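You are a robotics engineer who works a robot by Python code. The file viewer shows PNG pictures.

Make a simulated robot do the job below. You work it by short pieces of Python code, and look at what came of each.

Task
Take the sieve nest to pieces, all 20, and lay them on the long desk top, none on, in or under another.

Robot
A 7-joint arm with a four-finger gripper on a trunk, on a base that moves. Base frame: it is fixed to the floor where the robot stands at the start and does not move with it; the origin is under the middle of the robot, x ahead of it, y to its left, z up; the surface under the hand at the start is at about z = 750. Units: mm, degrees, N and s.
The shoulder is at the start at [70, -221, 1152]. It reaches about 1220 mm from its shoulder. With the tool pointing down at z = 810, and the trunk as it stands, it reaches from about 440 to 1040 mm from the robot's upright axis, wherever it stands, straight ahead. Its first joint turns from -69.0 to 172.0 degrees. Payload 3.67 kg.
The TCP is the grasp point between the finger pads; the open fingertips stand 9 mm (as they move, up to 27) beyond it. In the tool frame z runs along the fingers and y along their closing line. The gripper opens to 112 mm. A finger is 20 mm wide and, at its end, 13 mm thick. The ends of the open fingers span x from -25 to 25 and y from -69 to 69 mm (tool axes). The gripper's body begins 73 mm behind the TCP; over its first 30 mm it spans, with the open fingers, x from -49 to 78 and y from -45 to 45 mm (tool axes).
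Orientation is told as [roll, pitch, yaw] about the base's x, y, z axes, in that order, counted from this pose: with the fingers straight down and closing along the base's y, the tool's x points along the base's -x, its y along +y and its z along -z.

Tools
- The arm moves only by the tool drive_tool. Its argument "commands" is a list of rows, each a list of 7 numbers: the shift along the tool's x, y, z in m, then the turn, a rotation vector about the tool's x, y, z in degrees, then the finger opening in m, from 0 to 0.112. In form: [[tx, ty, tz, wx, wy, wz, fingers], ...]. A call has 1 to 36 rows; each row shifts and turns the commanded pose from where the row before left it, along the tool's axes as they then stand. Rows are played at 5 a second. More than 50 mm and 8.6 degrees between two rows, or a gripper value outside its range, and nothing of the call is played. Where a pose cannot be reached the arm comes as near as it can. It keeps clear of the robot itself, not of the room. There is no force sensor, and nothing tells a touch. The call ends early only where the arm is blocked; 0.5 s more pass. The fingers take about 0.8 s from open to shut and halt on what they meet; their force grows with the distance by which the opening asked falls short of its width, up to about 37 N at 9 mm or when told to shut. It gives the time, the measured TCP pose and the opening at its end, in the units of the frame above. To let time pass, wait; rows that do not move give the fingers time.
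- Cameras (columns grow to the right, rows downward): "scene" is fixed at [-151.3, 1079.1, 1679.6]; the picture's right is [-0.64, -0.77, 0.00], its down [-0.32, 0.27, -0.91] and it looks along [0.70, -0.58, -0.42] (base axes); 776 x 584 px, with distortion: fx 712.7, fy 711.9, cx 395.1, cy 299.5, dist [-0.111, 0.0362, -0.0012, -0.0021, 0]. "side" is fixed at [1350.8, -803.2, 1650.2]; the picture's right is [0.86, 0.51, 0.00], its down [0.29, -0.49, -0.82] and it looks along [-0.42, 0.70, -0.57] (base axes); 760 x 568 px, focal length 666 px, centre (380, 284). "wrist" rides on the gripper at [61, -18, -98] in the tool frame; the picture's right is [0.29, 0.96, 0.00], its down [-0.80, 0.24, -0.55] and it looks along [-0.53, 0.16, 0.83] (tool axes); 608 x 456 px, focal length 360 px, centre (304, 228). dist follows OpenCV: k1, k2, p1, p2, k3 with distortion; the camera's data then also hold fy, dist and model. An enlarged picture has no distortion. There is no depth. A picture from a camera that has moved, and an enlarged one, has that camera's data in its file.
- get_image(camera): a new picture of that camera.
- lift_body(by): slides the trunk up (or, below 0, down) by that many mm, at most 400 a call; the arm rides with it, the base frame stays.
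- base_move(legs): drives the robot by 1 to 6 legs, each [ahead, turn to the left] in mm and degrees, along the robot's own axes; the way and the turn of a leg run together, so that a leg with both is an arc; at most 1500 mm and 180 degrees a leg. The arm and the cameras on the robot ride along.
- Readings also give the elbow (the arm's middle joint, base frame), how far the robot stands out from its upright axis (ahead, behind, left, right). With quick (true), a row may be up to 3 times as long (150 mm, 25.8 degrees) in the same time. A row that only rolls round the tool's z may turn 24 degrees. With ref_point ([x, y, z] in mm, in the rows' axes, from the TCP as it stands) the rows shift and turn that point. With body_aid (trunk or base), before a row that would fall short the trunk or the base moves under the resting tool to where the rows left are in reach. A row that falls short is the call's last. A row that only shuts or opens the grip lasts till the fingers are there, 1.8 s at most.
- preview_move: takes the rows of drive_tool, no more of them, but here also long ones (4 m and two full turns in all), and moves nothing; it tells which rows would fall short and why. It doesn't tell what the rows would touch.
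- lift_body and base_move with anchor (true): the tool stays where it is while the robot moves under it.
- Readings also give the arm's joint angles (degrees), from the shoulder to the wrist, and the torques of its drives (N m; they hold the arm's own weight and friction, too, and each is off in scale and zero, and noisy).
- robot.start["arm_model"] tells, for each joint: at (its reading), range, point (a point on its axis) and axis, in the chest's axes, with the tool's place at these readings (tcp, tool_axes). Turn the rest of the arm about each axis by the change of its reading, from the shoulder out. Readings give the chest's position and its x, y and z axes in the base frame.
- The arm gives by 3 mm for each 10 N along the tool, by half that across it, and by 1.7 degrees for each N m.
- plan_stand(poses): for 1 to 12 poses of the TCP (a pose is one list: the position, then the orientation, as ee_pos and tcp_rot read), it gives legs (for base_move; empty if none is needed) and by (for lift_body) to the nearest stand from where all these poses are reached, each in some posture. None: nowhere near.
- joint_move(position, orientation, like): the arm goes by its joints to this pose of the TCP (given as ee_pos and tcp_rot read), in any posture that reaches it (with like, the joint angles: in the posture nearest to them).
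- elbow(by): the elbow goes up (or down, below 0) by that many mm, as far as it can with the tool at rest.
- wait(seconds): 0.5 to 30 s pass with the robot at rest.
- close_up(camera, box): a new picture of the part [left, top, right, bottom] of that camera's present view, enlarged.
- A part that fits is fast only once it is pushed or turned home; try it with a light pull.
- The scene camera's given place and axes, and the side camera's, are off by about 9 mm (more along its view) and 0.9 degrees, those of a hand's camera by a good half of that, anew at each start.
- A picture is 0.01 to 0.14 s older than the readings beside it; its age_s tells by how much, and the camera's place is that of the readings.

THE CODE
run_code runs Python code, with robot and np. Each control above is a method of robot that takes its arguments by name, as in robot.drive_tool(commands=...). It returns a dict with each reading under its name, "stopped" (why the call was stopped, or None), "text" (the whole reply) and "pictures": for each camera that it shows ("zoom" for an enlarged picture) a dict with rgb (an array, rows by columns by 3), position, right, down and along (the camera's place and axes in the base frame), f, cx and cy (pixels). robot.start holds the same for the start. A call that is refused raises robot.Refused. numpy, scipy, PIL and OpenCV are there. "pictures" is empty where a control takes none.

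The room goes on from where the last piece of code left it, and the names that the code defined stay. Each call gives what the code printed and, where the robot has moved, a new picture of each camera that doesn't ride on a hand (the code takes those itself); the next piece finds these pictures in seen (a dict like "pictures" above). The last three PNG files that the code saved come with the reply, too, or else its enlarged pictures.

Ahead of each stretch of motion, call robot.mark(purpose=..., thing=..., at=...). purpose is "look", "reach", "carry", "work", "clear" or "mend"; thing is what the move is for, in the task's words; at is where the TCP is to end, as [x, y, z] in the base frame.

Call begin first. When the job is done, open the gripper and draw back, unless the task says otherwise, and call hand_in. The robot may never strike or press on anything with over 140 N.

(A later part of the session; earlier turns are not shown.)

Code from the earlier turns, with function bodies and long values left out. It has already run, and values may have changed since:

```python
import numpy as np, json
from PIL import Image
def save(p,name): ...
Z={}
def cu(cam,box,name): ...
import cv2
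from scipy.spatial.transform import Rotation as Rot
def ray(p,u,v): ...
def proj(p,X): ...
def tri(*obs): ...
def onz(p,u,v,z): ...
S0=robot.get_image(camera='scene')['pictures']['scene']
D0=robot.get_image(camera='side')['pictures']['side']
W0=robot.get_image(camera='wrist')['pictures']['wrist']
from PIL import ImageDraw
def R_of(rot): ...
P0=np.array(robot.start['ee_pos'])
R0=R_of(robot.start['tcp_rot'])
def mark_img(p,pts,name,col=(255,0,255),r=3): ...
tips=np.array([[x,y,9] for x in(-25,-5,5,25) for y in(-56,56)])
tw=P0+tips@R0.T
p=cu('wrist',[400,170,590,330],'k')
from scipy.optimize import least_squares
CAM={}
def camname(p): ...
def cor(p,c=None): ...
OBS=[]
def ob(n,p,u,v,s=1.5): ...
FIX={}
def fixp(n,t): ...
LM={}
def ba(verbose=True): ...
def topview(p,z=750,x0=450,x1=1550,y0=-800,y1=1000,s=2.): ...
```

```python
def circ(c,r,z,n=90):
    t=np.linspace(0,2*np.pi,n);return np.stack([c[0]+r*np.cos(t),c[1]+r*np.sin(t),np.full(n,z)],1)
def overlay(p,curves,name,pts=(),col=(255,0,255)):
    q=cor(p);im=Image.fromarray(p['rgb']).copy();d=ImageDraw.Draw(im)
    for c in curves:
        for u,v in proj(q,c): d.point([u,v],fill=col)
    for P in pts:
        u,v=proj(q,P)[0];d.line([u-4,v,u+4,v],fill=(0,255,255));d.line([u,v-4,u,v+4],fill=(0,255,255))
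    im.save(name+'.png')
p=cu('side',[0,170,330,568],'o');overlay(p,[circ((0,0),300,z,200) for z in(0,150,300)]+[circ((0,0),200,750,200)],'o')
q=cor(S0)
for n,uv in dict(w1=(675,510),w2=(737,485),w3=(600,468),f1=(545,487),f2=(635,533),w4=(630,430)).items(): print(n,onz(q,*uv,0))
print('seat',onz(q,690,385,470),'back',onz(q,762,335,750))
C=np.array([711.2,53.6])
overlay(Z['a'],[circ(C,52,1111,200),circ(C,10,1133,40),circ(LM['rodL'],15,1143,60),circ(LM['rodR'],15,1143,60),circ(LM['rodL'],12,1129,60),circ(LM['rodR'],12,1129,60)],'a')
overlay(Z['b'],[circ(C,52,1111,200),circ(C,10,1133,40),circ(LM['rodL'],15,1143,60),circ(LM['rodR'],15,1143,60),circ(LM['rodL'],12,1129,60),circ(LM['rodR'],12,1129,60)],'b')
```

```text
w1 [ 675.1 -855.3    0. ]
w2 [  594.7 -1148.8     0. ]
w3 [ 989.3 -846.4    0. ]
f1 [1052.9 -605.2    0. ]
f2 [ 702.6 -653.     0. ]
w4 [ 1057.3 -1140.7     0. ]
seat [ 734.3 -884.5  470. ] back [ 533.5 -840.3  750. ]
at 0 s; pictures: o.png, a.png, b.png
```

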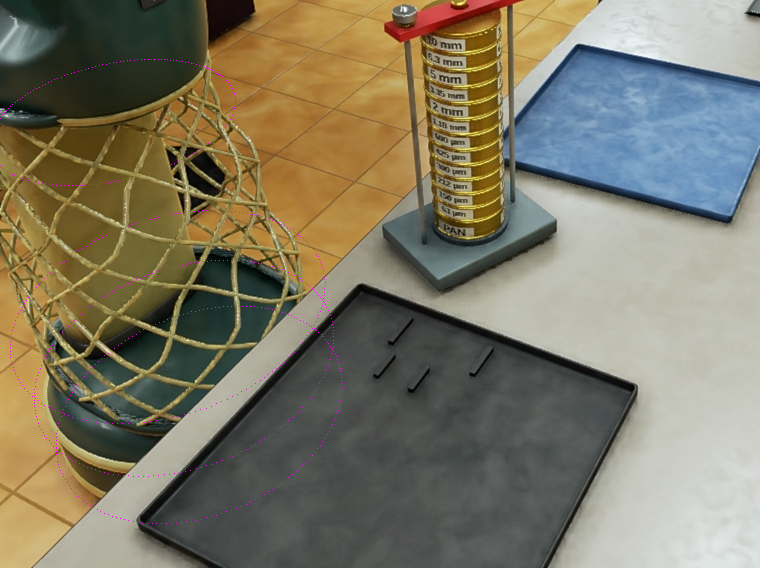

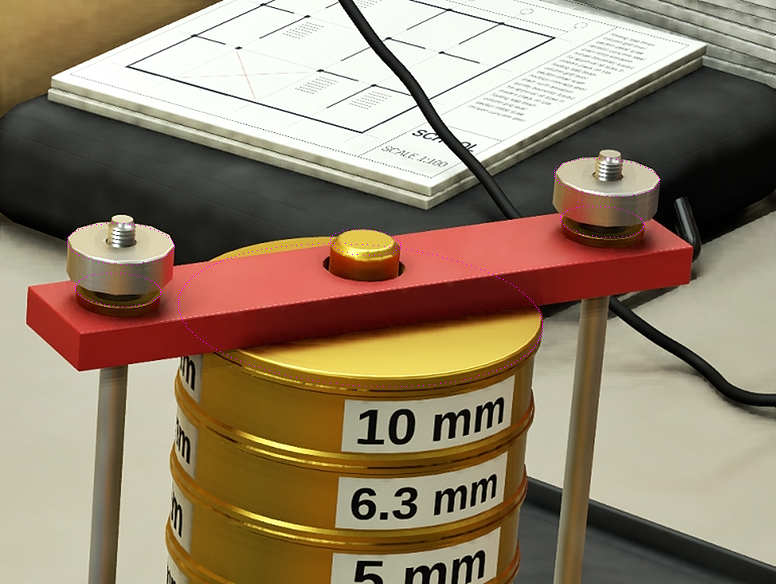

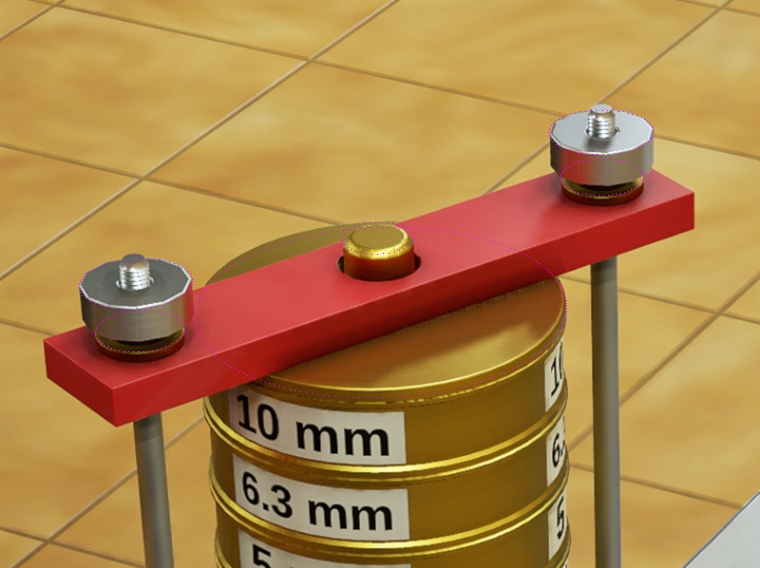

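```python
AM=robot.start['arm_model']
q0=np.array(AM['at']);PT=np.array(AM['point']);AX=np.array(AM['axis']);AX/=np.linalg.norm(AX,axis=1)[:,None];RG=np.array(AM['range'])
T0=np.array(AM['tcp']);RT0=np.array(AM['tool_axes']).T
def fk(q):
    R=np.eye(3);t=np.zeros(3);ps=[];ax=[];fr=[]
    for i in range(7):
        a=R@AX[i];p=R@PT[i]+t;ps.append(p);ax.append(a)
        Q=Rot.from_rotvec(a*np.radians(q[i]-q0[i])).as_matrix()
        R=Q@R;t=Q@(t-p)+p;fr.append((R,t))
    return R@T0+t,R@RT0,np.array(ps),np.array(ax)
def chest(b):  # b=(x,y,heading,z)
    return Rot.from_euler('z',b[2],degrees=True).as_matrix(),np.array([b[0],b[1],b[3]])
def ik(q,P,R,b,it=30):
    Rc,tc=chest(b);Pc=Rc.T@(P-tc);Rr=Rc.T@R;q=np.array(q,float)
    for _ in range(it):
        p,r,ps,ax=fk(q);e=np.r_[(Pc-p)/300,Rot.from_matrix(Rr@r.T).as_rotvec()]
        if np.linalg.norm(e)<1e-4: break
        J=np.r_[np.cross(ax,p-ps).T/300,ax.T];w=np.ones(7)
        for k in range(3):
            Jw=J*w;dq=w*(Jw.T@np.linalg.solve(Jw@Jw.T+1e-4*np.eye(6),e))
            dq=np.degrees(dq);dq*=min(1,10/np.abs(dq).max())
            bad=((q+dq>RG[:,1])|(q+dq<RG[:,0]))&(w>0)
            if not bad.any():break
            w[bad]=0
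        q=np.clip(q+dq,RG[:,0],RG[:,1])
    return q,np.linalg.norm(e)*300
def segd(a,b,c,d,n=25):
    A=a+np.linspace(0,1,n)[:,None]*(b-a);dd=d-c;t=np.clip((A-c)@dd/(dd@dd),0,1)
    return np.linalg.norm(A-(c+t[:,None]*dd),axis=1).min()
RL=np.array([738.2,126.4]);RR=np.array([684.3,-19.3])
def armclear(q,b,stack=None):
    Rc,tc=chest(b);p,r,ps,ax=fk(q);ps=ps@Rc.T+tc;p=Rc@p+tc;fa=Rc@ax[4]
    S,E,W=ps[1],ps[3],ps[5];out=[]
    for a,c,rad in((S,E,70),(E,E+[0,0,1e-3],90),(W-fa*480,W,50),(W,W+(p-W)*.6,48)):
        d=[segd(a,c,np.r_[k,780],np.r_[k,1150])-rad-4 for k in(RL,RR)]
        if stack: d.append(segd(a,c,np.r_[C,780],np.r_[C,stack-25])-rad-56)
        out.append(min(d))
    return min(out),E
def Ryaw(y): return R_of([0,0,y])
def uv2(u,v):
    a=np.radians(5);return np.array([u*np.cos(a)-v*np.sin(a),u*np.sin(a)+v*np.cos(a)])
def simpath(q,b,way,stack=None):
    worst=1e9;err=0;qs=[]
    for (P1,y1),(P2,y2) in zip(way[:-1],way[1:]):
        P1=np.array(P1,float);P2=np.array(P2,float);n=int(max(np.linalg.norm(P2-P1)/50,abs(y2-y1)/20))+1
        for t in np.linspace(0,1,n+1)[1:]:
            q,e=ik(q,P1+(P2-P1)*t,Ryaw(y1+(y2-y1)*t),b);err=max(err,e);worst=min(worst,armclear(q,b,stack)[0]);qs.append(q)
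    return q,worst,err,np.array(qs)
ND=np.array([np.cos(np.radians(-20.3)),np.sin(np.radians(-20.3))]) # normal to rod plane, away from robot
spots=[(1233,v) for v in(-300,-176,-52,72)]+[(1125,v) for v in(-362,-238,-114,10,134,258)]+[(1017,-52),(1017,72),(893,-52),(893,72)]
for b in[(240,0,0,1300),(260,0,10,1300),(230,50,20,1300),(230,50,20,1250),(230,50,20,1350)]:
    Rc,tc=chest(b);print(b,'shoulder',(Rc@PT[1]+tc).round())
    q=q0.copy();G=C-50*ND
    st=Rc@T0+tc
    q,w,e,_=simpath(q,b,[(st,b[2]),((*RR,1200),0),((*RR,1160),0),((*G,1230),69.7)]);print(' nut',q.round(),round(e))
    for i,(u,v) in enumerate(spots):
        z=1120-24.5*i;s=uv2(u,v)-50*uv2(1,0)
        q,w1,e1,_=simpath(q,b,[((*G,1230),69.7),((*G,z),69.7),((*G,1230),69.7)])
        qq,w,e,_=simpath(q,b,[((*G,1230),69.7),((*s,900),95),((*s,790),95)])
        q,_,_,_=simpath(qq,b,[((*s,790),95),((*s,900),95),((*G,1230),69.7)])
        print('  ',i,round(w1),round(e1),'| place',round(armclear(qq,b)[0]),round(e),qq.round(),armclear(qq,b)[1].round())
```

```text
(240, 0, 0, 1300) shoulder [ 310. -221. 1300.]
 nut [149.  14.  58. 131. -44. -51.  13.] 0
   0 57 0 | place 233 0 [ 88.  16.  46.  49. -59. -57. -71.] [ 816. -337. 1259.]
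   1 46 0 | place 188 0 [ 88.   8.  47.  49. -59. -57. -63.] [ 827. -267. 1256.]
   2 41 0 | place 125 0 [ 86.  -2.  48.  42. -59. -60. -58.] [ 826. -179. 1237.]
   3 40 0 | place 23 0 [ 80. -15.  49.  25. -58. -66. -59.] [ 795.  -64. 1192.]
   4 40 0 | place 304 0 [ 96.  28.  40.  74. -66. -48. -61.] [ 781. -442. 1324.]
   5 40 0 | place 270 0 [ 96.  19.  41.  75. -67. -47. -51.] [ 808. -371. 1327.]
   6 40 0 | place 223 0 [ 95.  10.  42.  73. -67. -48. -43.] [ 827. -288. 1320.]
   7 40 0 | place 164 0 [ 93.   0.  45.  67. -65. -51. -39.] [ 831. -196. 1303.]
   8 37 0 | place 92 0 [ 90. -11.  46.  55. -62. -55. -37.] [ 815.  -97. 1271.]
   9 30 0 | place -5 0 [ 80. -23.  54.  34. -67. -65. -40.] [ 767.    9. 1201.]
   10 1 0 | place 194 0 [ 98.  10.  44.  90. -79. -46. -23.] [ 825. -288. 1342.]
   11 1 0 | place 149 0 [ 97.  -2.  44.  82. -73. -46. -21.] [ 828. -176. 1336.]
   12 8 0 | place 95 0 [107.   3.  32. 107. -86. -31.  -3.] [ 817. -231. 1420.]
   13 10 0 | place 42 0 [106.  -8.  36. 100. -77. -33.  -2.] [ 811. -125. 1409.]
(260, 0, 10, 1300) shoulder [ 367. -206. 1300.]
 nut [139.  28.  66. 137. -56. -63.  32.] 9
   0 57 0 | place 245 0 [ 90.  34.  51.  64. -71. -55. -61.] [ 854. -392. 1276.]
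   1 46 0 | place 212 0 [ 90.  26.  51.  64. -71. -55. -52.] [ 875. -320. 1274.]
   2 41 0 | place 166 0 [ 88.  16.  53.  60. -70. -57. -46.] [ 886. -233. 1263.]
   3 40 0 | place 104 0 [ 86.   5.  54.  50. -68. -60. -44.] [ 880. -131. 1241.]
   4 40 0 | place 288 0 [ 99.  44.  40.  84. -76. -47. -54.] [ 811. -478. 1331.]
   5 40 0 | place 262 0 [ 99.  35.  40.  86. -76. -46. -43.] [ 849. -401. 1338.]
   6 40 0 | place 224 0 [ 98.  24.  41.  84. -74. -46. -35.] [ 877. -308. 1339.]
   7 39 0 | place 178 0 [ 97.  13.  42.  79. -69. -46. -30.] [ 887. -204. 1333.]
   8 35 0 | place 125 0 [ 94.   1.  43.  69. -64. -49. -29.] [ 878. -100. 1314.]
   9 30 0 | place 63 0 [ 90. -10.  45.  54. -60. -55. -31.] [ 8.460e+02 -1.000e+00  1.271e+03]
   10 25 0 | place 194 0 [105.  15.  31.  99. -77. -35. -16.] [ 878. -238. 1400.]
   11 20 0 | place 158 0 [102.   5.  36.  92. -72. -38. -14.] [ 878. -140. 1383.]
   12 15 0 | place 95 0 [116. -13.   7. 115. -44.  -1. -26.] [ 808.   -3. 1491.]
   13 19 0 | place 43 0 [109.  -2.  29. 108. -83. -27.  10.] [ 855.  -81. 1436.]
(230, 50, 20, 1300) shoulder [ 371. -134. 1300.]
 nut [148.  44.  53. 143. -58. -67.  29.] 41
   0 41 23 | place 202 0 [ 93.  47.  43.  65. -64. -52. -67.] [ 847. -347. 1296.]
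   1 25 24 | place 176 0 [ 93.  40.  45.  67. -67. -52. -57.] [ 870. -286. 1296.]
   2 17 25 | place 140 0 [ 92.  31.  47.  65. -68. -53. -49.] [ 887. -209. 1288.]
   3 17 24 | place 95 0 [ 89.  21.  50.  59. -67. -56. -44.] [ 892. -119. 1270.]
   4 16 24 | place 247 0 [103.  58.  33.  83. -74. -46. -60.] [ 792. -440. 1336.]
   5 17 25 | place 225 0 [101.  50.  36.  87. -77. -46. -47.] [ 829. -379. 1339.]
   6 16 24 | place 194 0 [ 99.  41.  39.  87. -78. -46. -37.] [ 864. -300. 1337.]
   7 17 25 | place 155 0 [ 97.  31.  43.  84. -76. -48. -30.] [ 886. -209. 1329.]
   8 15 25 | place 112 0 [ 94.  21.  47.  77. -74. -50. -26.] [ 892. -112. 1309.]
   9 4 25 | place 69 0 [ 91.   9.  50.  65. -70. -54. -26.] [ 877.   -9. 1281.]
   10 -3 27 | place 194 0 [102.  39.  36. 103. -89. -43. -16.] [ 867. -282. 1362.]
   11 -4 25 | place 154 0 [100.  27.  40.  98. -85. -44. -11.] [ 888. -174. 1355.]
   12 -4 28 | place 95 0 [ 105.   40.   32.  118. -106.  -42.    5.] [ 862. -294. 1375.]
   13 -4 25 | place 43 0 [103.  25.  36. 113. -99. -41.  11.] [ 886. -162. 1378.]
(230, 50, 20, 1250) shoulder [ 371. -134. 1250.]
 nut [148.  47.  60. 140. -53. -74.  28.] 49
   0 44 20 | place 191 0 [ 98.  49.  42.  68. -66. -55. -66.] [ 839. -363. 1275.]
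   1 29 22 | place 164 0 [ 97.  42.  45.  71. -68. -55. -55.] [ 864. -302. 1277.]
   2 16 26 | place 126 0 [ 96.  33.  47.  69. -68. -56. -48.] [ 884. -223. 1271.]
   3 14 26 | place 80 0 [ 93.  23.  50.  63. -67. -58. -43.] [ 893. -132. 1255.]
   4 11 27 | place 235 0 [108.  61.  34.  86. -75. -51. -59.] [ 774. -460. 1306.]
   5 13 26 | place 213 0 [106.  53.  37.  90. -78. -50. -47.] [ 816. -399. 1312.]
   6 12 27 | place 180 0 [103.  43.  40.  90. -78. -50. -37.] [ 855. -319. 1314.]
   7 13 25 | place 139 0 [101.  33.  44.  87. -76. -51. -30.] [ 881. -225. 1308.]
   8 12 26 | place 93 0 [ 98.  22.  47.  80. -73. -53. -25.] [ 891. -125. 1294.]
   9 6 25 | place 45 0 [ 94.  11.  50.  69. -69. -56. -25.] [ 880.  -21. 1267.]
   10 -7 26 | place 181 0 [107.  41.  37. 106. -87. -47. -17.] [ 856. -303. 1339.]
   11 -8 25 | place 136 0 [104.  29.  41. 101. -83. -47. -11.] [ 882. -191. 1337.]
   12 -8 26 | place 95 0 [ 109.   42.   33.  122. -102.  -46.    2.] [ 848. -318. 1352.]
   13 -8 25 | place 43 0 [107.  27.  37. 116. -95. -43.   9.] [ 878. -182. 1362.]
(230, 50, 20, 1350) shoulder [ 371. -134. 1350.]
 nut [142.  41.  51. 139. -60. -65.  27.] 67
   0 21 48 | place 214 0 [ 88.  45.  44.  60. -63. -50. -69.] [ 852. -331. 1310.]
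   1 25 24 | place 189 0 [ 88.  38.  45.  63. -66. -49. -58.] [ 873. -269. 1312.]
   2 16 28 | place 154 0 [ 87.  29.  47.  61. -68. -51. -50.] [ 887. -193. 1302.]
   3 16 32 | place 110 0 [ 85.  20.  50.  54. -67. -54. -46.] [ 887. -104. 1281.]
   4 10 35 | place 262 17 [ 97.  56.  34.  79. -72. -42. -62.] [ 807. -420. 1359.]
   5 18 30 | place 241 0 [ 97.  48.  36.  83. -76. -42. -48.] [ 842. -358. 1363.]
   6 20 26 | place 210 0 [ 95.  39.  39.  84. -78. -43. -38.] [ 871. -282. 1357.]
   7 20 27 | place 173 0 [ 93.  29.  42.  80. -77. -45. -31.] [ 889. -193. 1345.]
   8 15 31 | place 132 0 [ 90.  19.  46.  73. -75. -48. -27.] [ 891.  -99. 1323.]
   9 5 35 | place 90 0 [ 86.   8.  50.  61. -71. -53. -27.] [ 871.    2. 1292.]
   10 -2 37 | place 194 0 [ 98.  36.  35.  99. -90. -39. -16.] [ 876. -260. 1383.]
   11 -1 24 | place 161 0 [ 96.  25.  39.  94. -86. -41. -10.] [ 892. -157. 1372.]
   12 -2 30 | place 95 14 [ 100.   37.   30.  115. -109.  -39.    7.] [ 873. -269. 1394.]
   13 -1 26 | place 43 0 [  99.   23.   34.  110. -102.  -38.   13.] [ 891. -143. 1393.]
at 0 s; pictures: none, as the robot has not moved
```

```python
class St: pass
st=St(); st.P=np.array(robot.start['ee_pos']); st.R=R_of(robot.start['tcp_rot']); st.yaw=0.; st.g=112.; st.r=robot.start; st.log=[]
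def basepose(r=None):
    r=r or st.r; c=r['chest position'];a=r['chest axes'];return (c[0],c[1],np.degrees(np.arctan2(a[0][1],a[0][0])),c[2])
def show(r):
    print('t',r['clock'],'pos',r['ee_pos'],'rot',r['tcp_rot'],'g',r['grip_width'],'q',r['joint angles'],'el',r['elbow'],'stop',r['stopped'],'| cmd',st.P.round(1),round(st.yaw,1))
def plan(wps,v=46,w=8.3,blend=2.0):
    # wps: (x,y,z,yaw,grip[,speed])
    pts=[np.r_[st.P,st.yaw,st.g]];ts=[0]
    for p in wps:
        sp=p[5] if len(p)>5 else v
        p=np.array(p[:5],float);d=p-pts[-1]
        ts.append(ts[-1]+max(np.linalg.norm(d[:3])/sp,abs(d[3])/w,1e-3));pts.append(p)
    pts=np.array(pts);T=ts[-1]+blend;n=max(1,int(np.ceil(T-1e-6)));out=[]
    for t in np.linspace(0,T,n+1)[1:]:
        tt=np.linspace(t-blend,t,21)
        out.append([np.interp(tt,ts,pts[:,k]).mean() for k in range(5)])
    return np.array(out)
def torows(path):
    P=st.P.copy();R=st.R.copy();rows=[]
    for p in path:
        Rn=Ryaw(p[3]);t=R.T@(p[:3]-P)/1000;w=Rot.from_matrix(R.T@Rn).as_rotvec(degrees=True)
        t[np.abs(t)<1e-9]=0;w[np.abs(w)<1e-7]=0
        rows.append([*map(float,t),*map(float,w),float(np.clip(p[4],0,112))/1000]);P=p[:3].copy();R=Rn
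    return rows
def play(path,quiet=False):
    path=np.array(path,float)
    for i in range(0,len(path),36):
        ch=path[i:i+36];r=robot.drive_tool(commands=torows(ch))
        st.P=ch[-1,:3].copy();st.yaw=ch[-1,3];st.R=Ryaw(st.yaw);st.g=ch[-1,4];st.r=r;st.log.append((st.P.copy(),st.yaw,{k:v for k,v in r.items() if k!='pictures'}))
        if not quiet: show(r)
        if r['stopped'] or np.linalg.norm(np.array(r['ee_pos'])-st.P)>6:
            print(r['text']);raise RuntimeError('stopped or off')
    return r
def go(wps,quiet=False,**k): return play(plan(wps,**k),quiet)
def grip(g,quiet=False): return play([[*st.P,st.yaw,g]],quiet)
def simrows(path,q=None,b=None,stack=None):
    q=np.array(st.r['joint angles']) if q is None else q;b=b or basepose();wc=1e9;er=0
    for p in path:
        q,e=ik(q,p[:3],Ryaw(p[3]),b);er=max(er,e);wc=min(wc,armclear(q,b,stack)[0])
    return q.round(1),round(wc),round(er,1)
pa=plan([(*RR,1205,-135,44)]);print(len(pa),simrows(pa));print(robot.preview_move(commands=torows(pa))['text'])
robot.mark(purpose='reach',thing='right nut of the sieve nest',at=[684,-19,1160])
r=play(pa);print(r['pictures'].keys())
p=robot.get_image(camera='wrist')['pictures']['wrist'];Z['w1']=p
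cv=[circ(RR,15,1143,60),circ(RL,15,1143,60),circ(C,10,1133.6,40),circ(RR,3,1150.3,20),circ(RL,3,1150.3,20)]
overlay(p,cv,'a')
u,v=proj(cor(p),[*RR,1143])[0];overlay(cu('wrist',[u-60,v-45,u+60,v+45],'w1z'),cv,'b')
overlay(cu('side',[230,100,380,215],'s1'),cv,'c')
```

```text
19 (array([164.1, -22.8,   2. ,  99.4,  23.7, -64.7, 133. ]), 92, np.float64(0.0))
every row is in reach
t 4.3 pos [685.2, -18.9, 1204.4] rot [0.0, -0.2, -135.0] g 44.5 q [162.9, -13.0, 11.1, 99.4, 9.9, -61.5, 144.8] el [252.8, -98.4, 1622.7] stop None | cmd [ 684.3  -19.3 1205. ] -135.0
dict_keys([])
at 4 s; pictures: scene, side, b.png, s1.png, c.png
```

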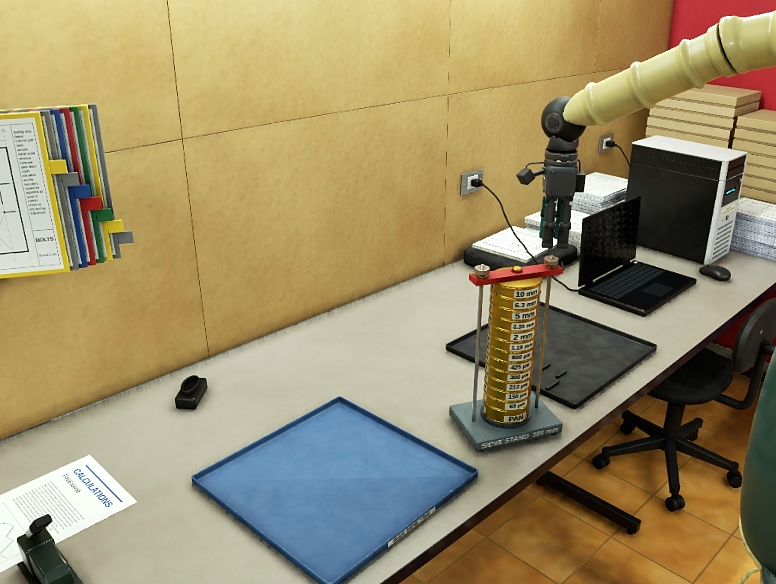

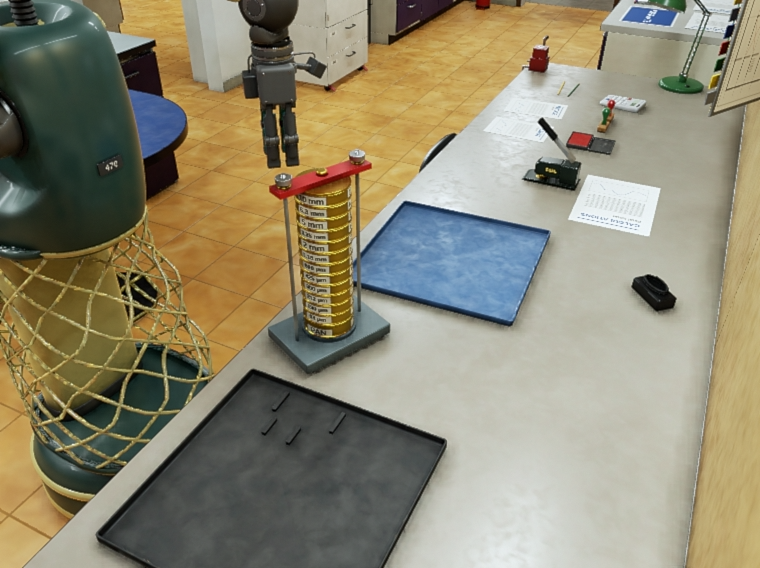

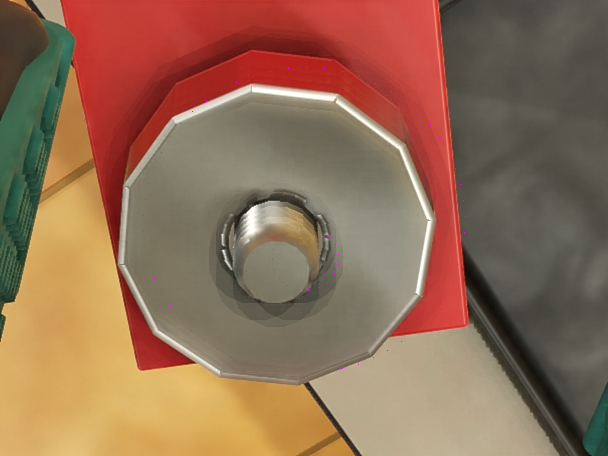

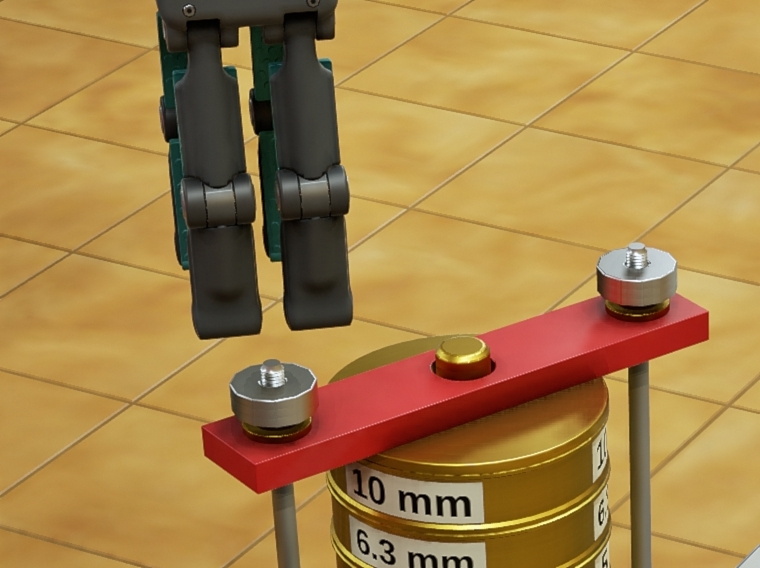

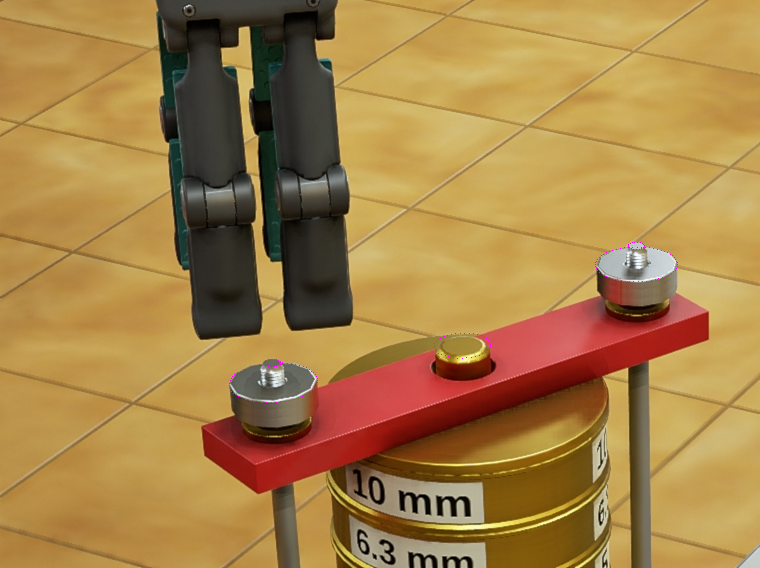

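```python
POSE={}
POSE['w1']=(np.array(st.r['ee_pos']),R_of(st.r['tcp_rot']),st.r['grip_width'])
overlay(Z['w1'],cv,'a',pts=[LM[n] for n in LM])
cu('wrist',[170,130,430,325],'w1f')
cu('scene',[495,190,625,290],'c1')
print(proj(cor(Z['w1']),[[*RL,1150],[*C,1133]]))
```

```text
[[ 211.07725726 -520.05709886]
 [ 280.99304404  -56.76701149]]
at 4 s; pictures: a.png, w1f.png, c1.png
```

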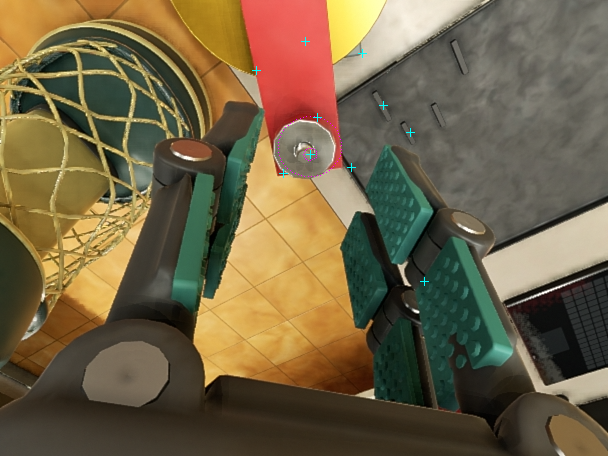

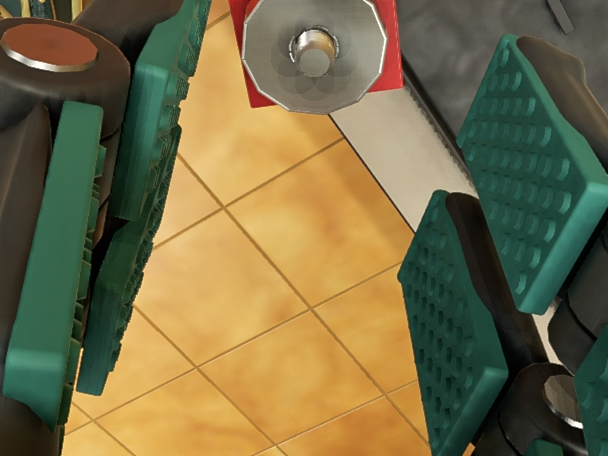

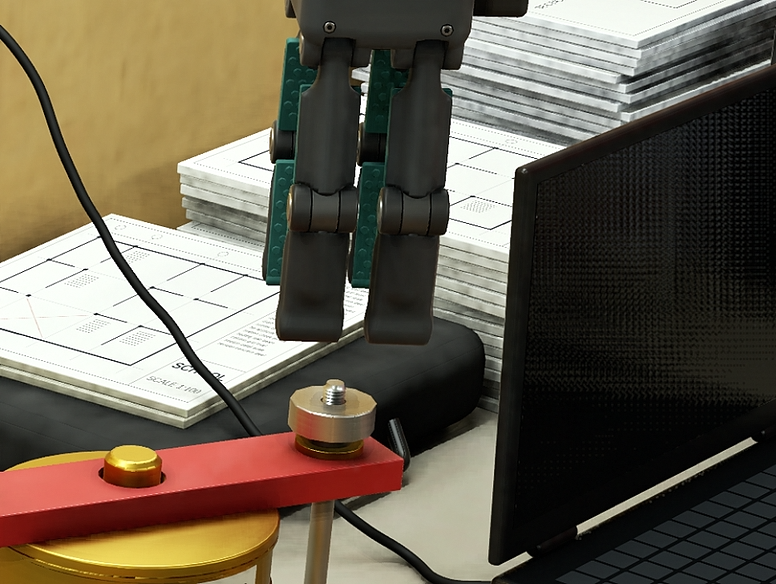

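```python
ob('rodR',Z['w1z'],277,272,3);ob('barRn',Z['w1z'],139,370,4);ob('barRf',Z['w1z'],468,325,4)
ob('rib1',Z['w1'],380,104,1);ob('rib2',Z['w1'],407,131,1)
def fixat(n,pose,t): FIX[n]=POSE[pose][0]+POSE[pose][1]@np.array(t,float)
h=44.5/2
for n,t in dict(u5=(25,h,26.5),u6=(5,h,26.5),u7=(-5,h,26.5),u8=(-25,h,26.5),u1=(25,-h,26.5),u2=(5,-h,26.5),u3=(-5,-h,26.5),u4=(-25,-h,26.5)).items(): fixat(n,'w1',t)
for k in('w1f','c1','s1'): print(k,{n:proj(cor(Z[k]),FIX[n])[0].round() for n in FIX if n[0]=='u'})
ob('u5',Z['w1f'],503,33,4);ob('u6',Z['w1f'],457,138,4);ob('u7',Z['w1f'],435,189,4);ob('u8',Z['w1f'],397,275,4)
OBS[:]=[o for o in OBS if not(o[0] in('barRn','barRf') and o[1] is Z['c'])]
ba()
overlay(Z['w1f'],[],'a',pts=[FIX[n] for n in FIX if n[0]=='u']+[LM['rodR']]);overlay(Z['c1'],[],'b',pts=[FIX[n] for n in FIX if n[0]=='u']);overlay(Z['s1'],[],'c',pts=[FIX[n] for n in FIX if n[0]=='u'])
```

```text
w1f {'u5': array([518.,  16.]), 'u6': array([469., 126.]), 'u7': array([447., 175.]), 'u8': array([408., 263.]), 'u1': array([240., -65.]), 'u2': array([211.,  57.]), 'u3': array([198., 111.]), 'u4': array([175., 208.])}
c1 {'u5': array([261., 284.]), 'u6': array([319., 286.]), 'u7': array([347., 287.]), 'u8': array([405., 289.]), 'u1': array([272., 329.]), 'u2': array([331., 330.]), 'u3': array([361., 331.]), 'u4': array([420., 333.])}
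s1 {'u5': array([351., 310.]), 'u6': array([291., 316.]), 'u7': array([261., 318.]), 'u8': array([200., 324.]), 'u1': array([333., 255.]), 'u2': array([275., 260.]), 'u3': array([245., 263.]), 'u4': array([186., 268.])}
scene [ 9.58 -1.09  2.69 -0.38 -0.56 -0.24]
side [-3.86 -3.2   0.15 -0.53 -0.17 -0.6 ]
wrist [-1.78 -1.77 -2.67 -0.9   0.04  0.41]
rodL [ 735.6  127.7 1152.1]
rodR [ 682.7  -18.1 1152. ]
knob [ 709.    54.7 1135.3]
footL [735.4 128.1 785.6]
footR [681.8 -17.5 785. ]
sFL [812.4 126.9 782.8]
sNR [605.9 -16.7 782.2]
sFR [741.4 -66.4 782.5]
sNL [676.3 176.2 782.7]
barRn [ 659.3  -30.4 1127.2]
barRf [ 692.6  -42.7 1127.2]
barLf [ 759.3  139.5 1127.1]
k2 [ 648.7 -118.   769.2]
k1 [1046.4  -80.6  769.4]
k3 [ 686.3 -515.6  769.1]
b2 [1017.2  285.8  769.3]
b1 [957.9 682.2 769.2]
rib1 [ 742.3 -150.2  761.9]
rib2 [ 763.3 -209.1  763.1]
  res footR wrist [-2.5 -4.1]
  res sNR wrist [3.9 1.6]
  res sFR wrist [1.7 4. ]
  res u5 wrist [ 11.1 -12. ]
  res u6 wrist [ 8.4 -7.9]
  res u7 wrist [  8.8 -10.3]
  res u8 wrist [ 7.9 -9. ]
at 4 s; pictures: a.png, b.png, c.png
```

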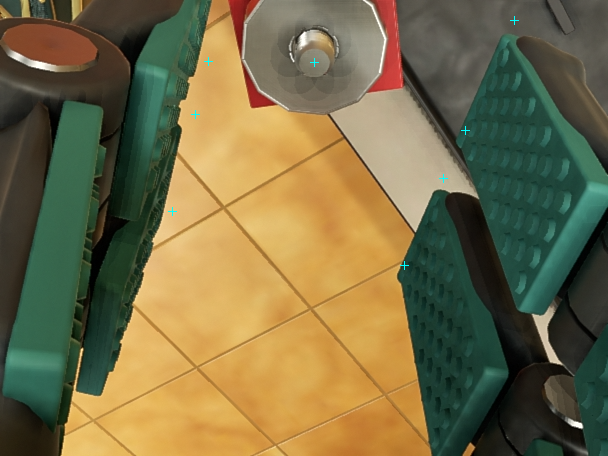

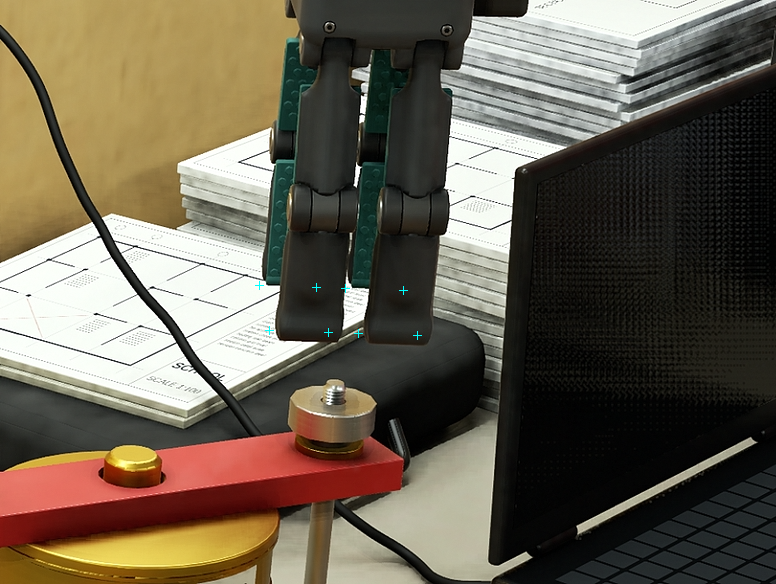

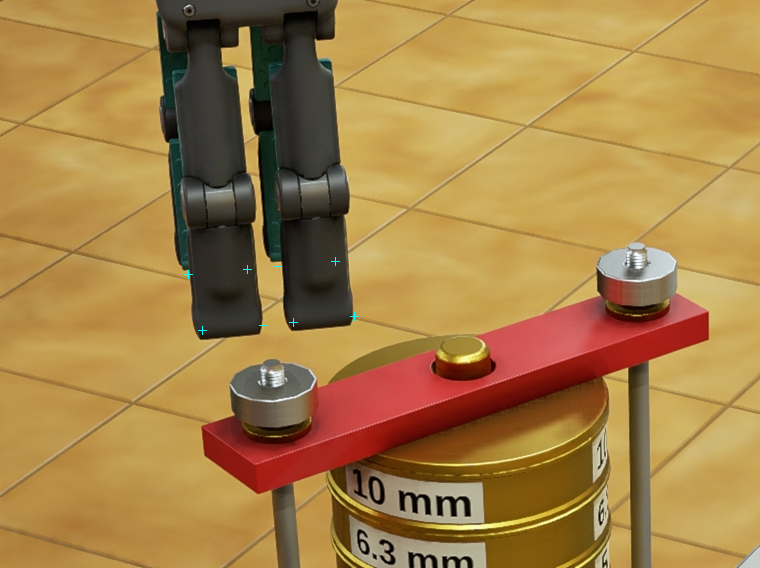

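```python
POSE['w0']=(P0,R0,111.9)
TIP={} # name -> (pose, x, sign)
for pre,pose in(('t','w0'),('u','w1')):
    for i,x in enumerate((25,5,-5,-25)):
        TIP[pre+str(i+1)]=(pose,x,-1);TIP[pre+str(i+5)]=(pose,x,1)
for n in TIP: FIX.pop(n,None)
EX={'dy':0.5,'w0':9.,'w1':24.}
ob('u5',Z['c1'],266,284,3);ob('u7',Z['c1'],351,287,3);ob('u4',Z['s1'],182,268,3);ob('u2',Z['s1'],269,260,3)
def tippt(n,E):
    pose,x,sg=TIP[n];P,R,g=POSE[pose];return P+R@np.array([x,sg*(g/2+E['dy']),E[pose]])
def ba(verbose=True):
    names=[n for n in dict.fromkeys(o[0] for o in OBS) if n not in FIX and n not in TIP and sum(o[0]==n for o in OBS)>1]
    ek=list(EX);k0=18+len(ek)
    x0=np.concatenate([CAM.get(c,np.zeros(6)) for c in('scene','side','wrist')]+[[EX[k] for k in ek]]+[LM[n] if n in LM else tri(*[(cor(o[1]),o[2],o[3]) for o in OBS if o[0]==n])[0] for n in names])
    use=[o for o in OBS if o[0] in names or o[0] in FIX or o[0] in TIP]
    cn=[camname(o[1]) for o in use]
    def res(x):
        Cc=dict(scene=x[:6],side=x[6:12],wrist=x[12:18]);L=dict(FIX);L.update({n:x[k0+3*i:k0+3+3*i] for i,n in enumerate(names)})
        E=dict(zip(ek,x[18:k0]));L.update({n:tippt(n,E) for n in TIP});r=[];cache={}
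        for (n,p,u,v,s),c in zip(use,cn):
            if id(p) not in cache: cache[id(p)]=cor(p,Cc[c])
            r+=list((proj(cache[id(p)],L[n])[0]-(u,v))/s)
        r+=list(x[:6]/[5,5,8,.6,.6,.6])+list(x[6:12]/[5,5,8,.6,.6,.6])+list(x[12:18]/[3,3,4,.35,.35,.35])
        r+=[(E['dy']-.5)/1,(E['w0']-9)/.7]
        r+=list((L['rodL'][:2]-L['footL'][:2])/1)+list((L['rodR'][:2]-L['footR'][:2])/1)+[(L['rodL'][2]-L['rodR'][2])/.3]
        zs=[L[n][2] for n in('k1','k2','k3','b1','b2')]; r+=list((np.array(zs)-np.mean(zs))/1)
        zs=[L[n][2] for n in('sFL','sNR','sFR','sNL')]; r+=list((np.array(zs)-np.mean(zs))/1)
        return np.array(r)
    s=least_squares(res,x0,loss='soft_l1');x=s.x
    CAM.update(scene=x[:6],side=x[6:12],wrist=x[12:18]);LM.update({n:x[k0+3*i:k0+3+3*i] for i,n in enumerate(names)});EX.update(zip(ek,x[18:k0]))
    if verbose:
        for k in CAM: print(k,CAM[k].round(2))
        print({k:round(float(v),1) for k,v in EX.items()})
        for n in names: print(n,LM[n].round(1),end='; ')
        rr=res(x);print()
        for i,o in enumerate(use):
            if np.abs(rr[2*i:2*i+2]).max()>1.8: print('  res',o[0],camname(o[1]),(rr[2*i:2*i+2]*o[4]).round(1))
ba()
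```

```text
scene [ 5.97 -2.14  5.83 -0.35 -0.43 -0.17]
side [-6.62 -1.86  1.16 -0.43 -0.02 -0.5 ]
wrist [-1.36 -1.88 -3.1  -0.96 -0.    0.56]
{'dy': 0.0, 'w0': 9.1, 'w1': 23.7}
rodL [ 736.6  127.6 1153.1]; rodR [ 683.3  -17.9 1153. ]; knob [ 709.9   54.9 1136.4]; footL [736.4 128.2 787.5]; footR [682.5 -17.1 786.9]; sFL [813.3 126.8 784.7]; sNR [606.8 -16.  784.1]; sFR [741.9 -66.1 784.4]; sNL [677.5 176.3 784.6]; barRn [ 660.   -30.  1128.3]; barRf [ 693.1  -42.5 1128.1]; barLf [ 760.3  139.4 1128.2]; k2 [ 649.3 -117.4  771.1]; k1 [1046.3  -81.3  771.3]; k3 [ 685.8 -514.3  771. ]; b2 [1018.2  284.8  771.2]; b1 [960.  680.8 771.2]; rib1 [ 742.6 -149.8  763.9]; rib2 [ 763.4 -208.6  764.9]; 
  res footR wrist [-2.4 -4. ]
  res sNR wrist [4.1 1.7]
  res sFR wrist [1.7 4.1]
  res t1 wrist [-2.2  9.5]
  res t5 wrist [-12.5   2.5]
  res t6 wrist [-11.2   0.6]
  res t7 wrist [-11.2   1.7]
  res t8 wrist [-9.1 -0.6]
  res wr scene [6.  1.1]
  res u5 wrist [11.8 -5.5]
  res u6 wrist [ 8.7 -0.4]
  res u7 wrist [ 8.9 -2.4]
  res u8 wrist [ 7.8 -0.6]
  res u2 side [5.5 1.1]
at 4 s; pictures: none, as the robot has not moved
```

```python
go([(682.4,-18.3,1162,-135,44)],v=20)
POSE['w2']=(np.array(st.r['ee_pos']),R_of(st.r['tcp_rot']),st.r['grip_width'])
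cu('wrist',[170,90,430,285],'w2');cu('side',[230,135,350,225],'s2');cu('scene',[495,210,620,300],'c2');None
```

```text
t 5.7 pos [682.9, -19.2, 1162.0] rot [0.0, -0.1, -134.9] g 44.5 q [160.9, -13.3, 11.6, 102.2, 10.0, -56.7, 144.8] el [268.8, -93.3, 1616.7] stop None | cmd [ 682.4  -18.3 1162. ] -135.0
at 6 s; pictures: scene, side, w2.png, s2.png, c2.png
```

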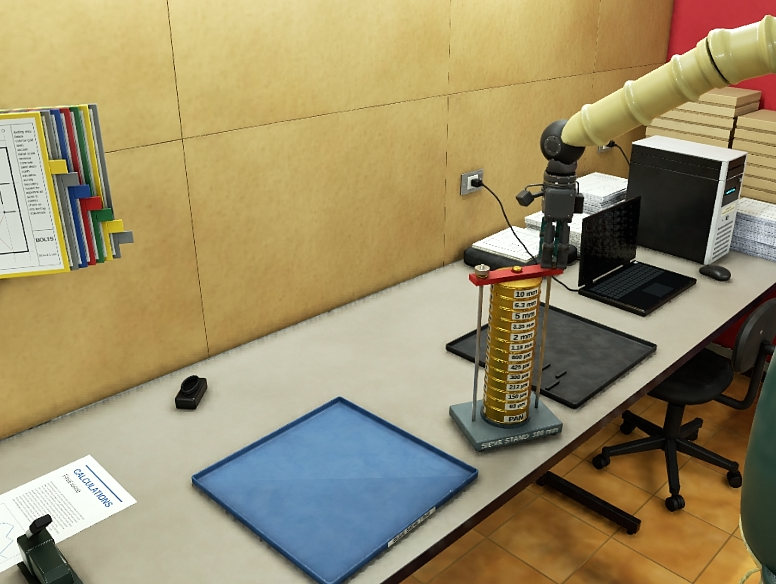

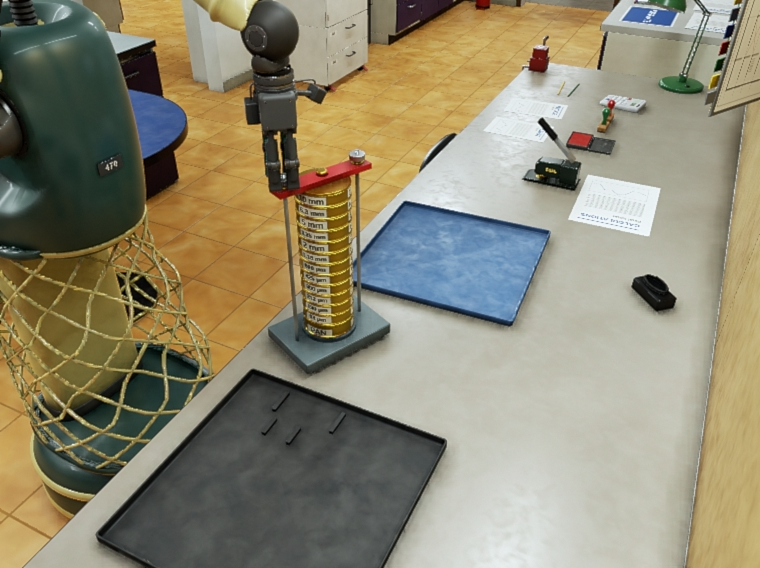

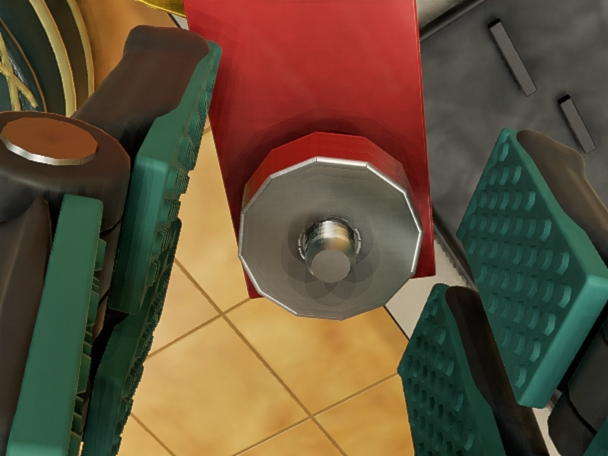

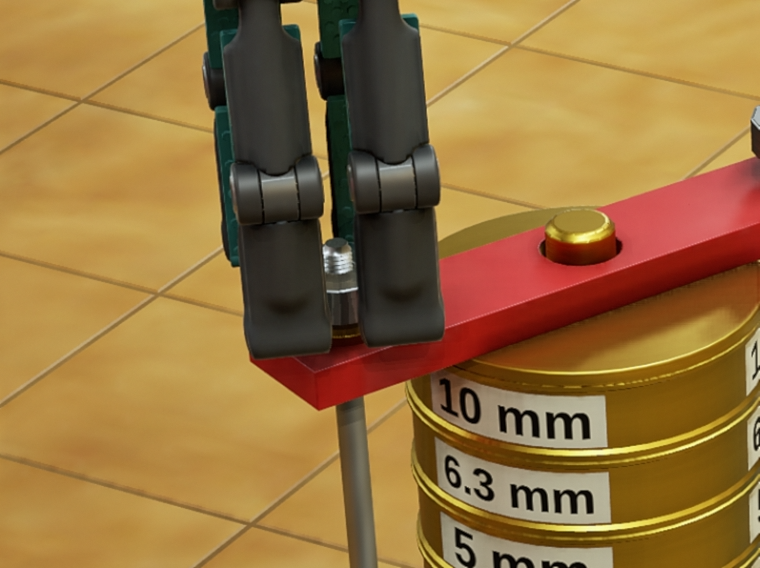

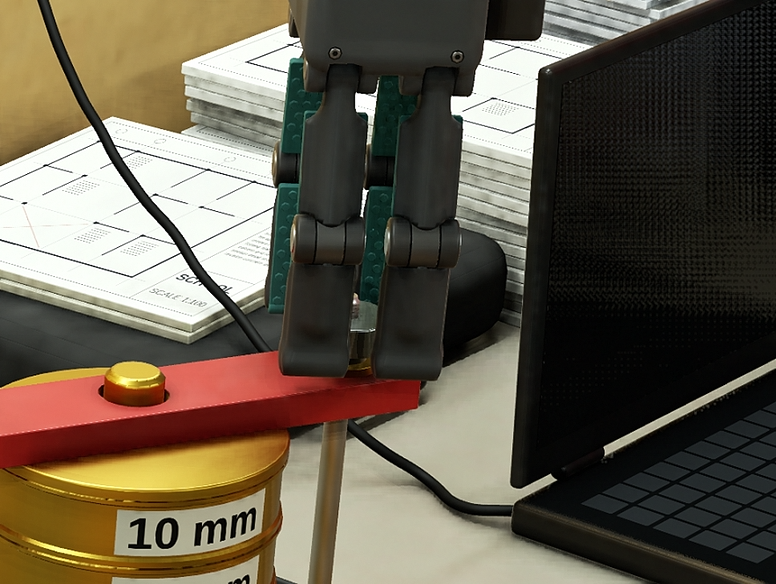

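```python
ob('rodR',Z['w2'],329,266,2);ob('barRn',Z['w2'],250,298,2.5);ob('barRf',Z['w2'],436,276,2.5);ob('rib1',Z['w2'],513,58,2);ob('rib2',Z['w2'],578,124,2)
EX['w2']=23.7
for i,x in enumerate((25,5,-5,-25)): TIP['v'+str(i+1)]=('w2',x,-1);TIP['v'+str(i+5)]=('w2',x,1)
ob('v5',Z['w2'],503,127,4);ob('v1',Z['w2'],221,44,4);ob('v8',Z['w2'],397,369,4);ob('v4',Z['s2'],229,266,3);ob('v5',Z['c2'],269,313,3)
OBS[:]=[(o[0],o[1],o[2],o[3],12) if o[0] in('t1','t2','t3','t4','t5','t6','t7','t8') and camname(o[1])=='wrist' else o for o in OBS]
ba()
def nutcv(c,zt): return [circ(c,15,zt,60),circ(c,15,zt-11,60),circ(c,12,zt-14,60)]
overlay(Z['w2'],nutcv(LM['rodR'],LM['rodR'][2]-7.4),'a',pts=[tippt(n,EX) for n in TIP if n[0]=='v'])
overlay(Z['s2'],nutcv(LM['rodR'],LM['rodR'][2]-7.4),'b',pts=[tippt(n,EX) for n in TIP if n[0]=='v'])
```

```text
scene [ 0.35 -1.93  8.31 -0.32 -0.23 -0.12]
side [-8.58 -1.26 -0.85 -0.46  0.1  -0.35]
wrist [ 0.58 -2.17 -3.82 -0.99 -0.34  0.69]
{'dy': 0.2, 'w0': 9.1, 'w1': 24.0, 'w2': 24.6}
rodL [ 738.4  127.  1152.9]; rodR [ 684.5  -18.2 1152.8]; knob [ 711.2   54.5 1136.2]; footL [738.1 127.3 787.2]; footR [683.7 -17.8 786.7]; sFL [815.1 125.5 784.3]; sNR [608.  -16.6 783.8]; sFR [742.9 -67.2 784. ]; sNL [679.8 175.2 784.1]; barRn [ 661.2  -30.3 1128.1]; barRf [ 694.3  -43.  1128. ]; barLf [ 762.1  138.7 1127.9]; k2 [ 650.2 -118.2  770.9]; k1 [1047.6  -83.7  771.1]; k3 [ 685.1 -515.5  770.9]; b2 [1020.4  282.8  770.9]; b1 [963.5 679.  770.9]; rib1 [ 743.5 -151.4  764. ]; rib2 [ 764.  -210.1  765. ]; 
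  res footR wrist [-2. -4.]
  res sNR wrist [4.3 1.6]
  res sFR wrist [2. 4.]
  res t5 wrist [-23.1   3.9]
  res wr scene [6.4 1. ]
  res rib1 wrist [1.8 1.1]
at 6 s; pictures: a.png, b.png
```

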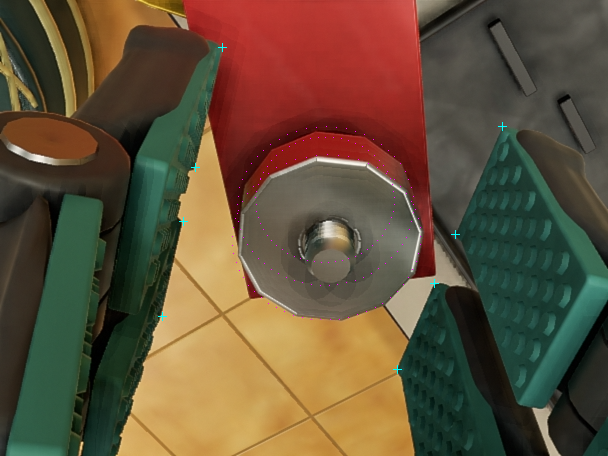

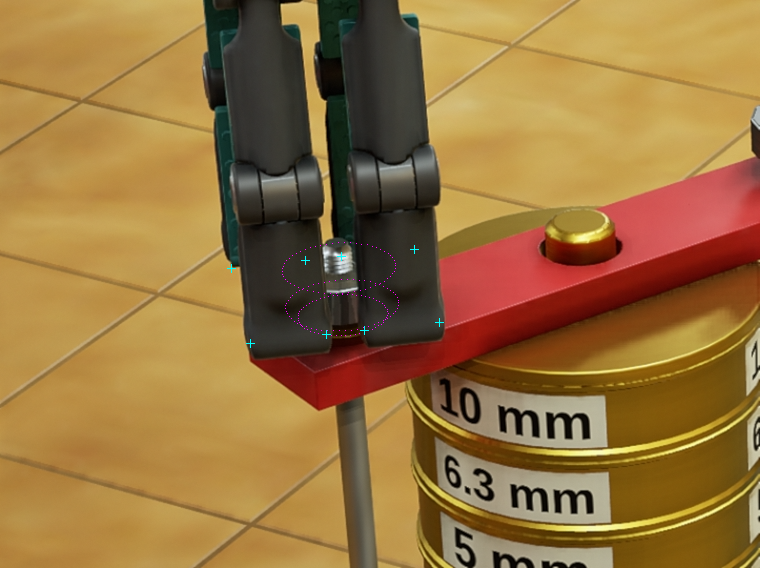

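```python
def roll(y1,g=None,first=12,quiet=False,pre=(),post=()):
    # pure roll rows with gentle start and end
    g=st.g if g is None else g
    d=y1-st.yaw;n=int(np.ceil(abs(d)/23.5))+1
    w=np.ones(n);w[0]=w[-1]=.5;w=np.cumsum(w)/w.sum()
    rows=list(pre)+[[*st.P,st.yaw+d*k,g] for k in w]+list(post)
    return play(rows,quiet)
play([[683.9,-18.0,1161,-135,44]])
grip(20)
robot.mark(purpose='work',thing='right nut: unscrew',at=[684,-18,1161])
roll(-45)
print(st.r['joint torques'])
POSE['w3']=(np.array(st.r['ee_pos']),R_of(st.r['tcp_rot']),st.r['grip_width'])
cu('wrist',[170,90,430,285],'w3');overlay(cu('side',[250,135,380,225],'s3'),nutcv(LM['rodL'],1145.4),'s3');cu('scene',[495,210,620,300],'c3');None
```

```text
t 6.3 pos [682.4, -17.8, 1161.7] rot [0.0, -0.1, -134.9] g 44.5 q [160.8, -13.4, 11.5, 102.0, 10.0, -56.7, 144.8] el [270.3, -92.6, 1618.3] stop None | cmd [ 683.9  -18.  1161. ] -135.0
t 7.1 pos [682.9, -18.3, 1161.6] rot [0.0, -0.1, -134.9] g 27.5 q [160.8, -13.3, 11.5, 102.0, 10.0, -56.7, 144.8] el [270.3, -92.6, 1618.3] stop None | cmd [ 683.9  -18.  1161. ] -135.0
t 8.5 pos [683.5, -18.1, 1162.2] rot [0.3, -0.1, -44.9] g 27.5 q [153.9, 5.5, 29.0, 102.1, -20.0, -58.3, 80.2] el [326.2, -255.2, 1602.8] stop None | cmd [ 683.9  -18.  1161. ] -45.0
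[26.46, 2.53, 6.81, -8.99, 0.62, -0.51, -0.22]
at 8 s; pictures: scene, side, w3.png, s3.png, c3.png
```

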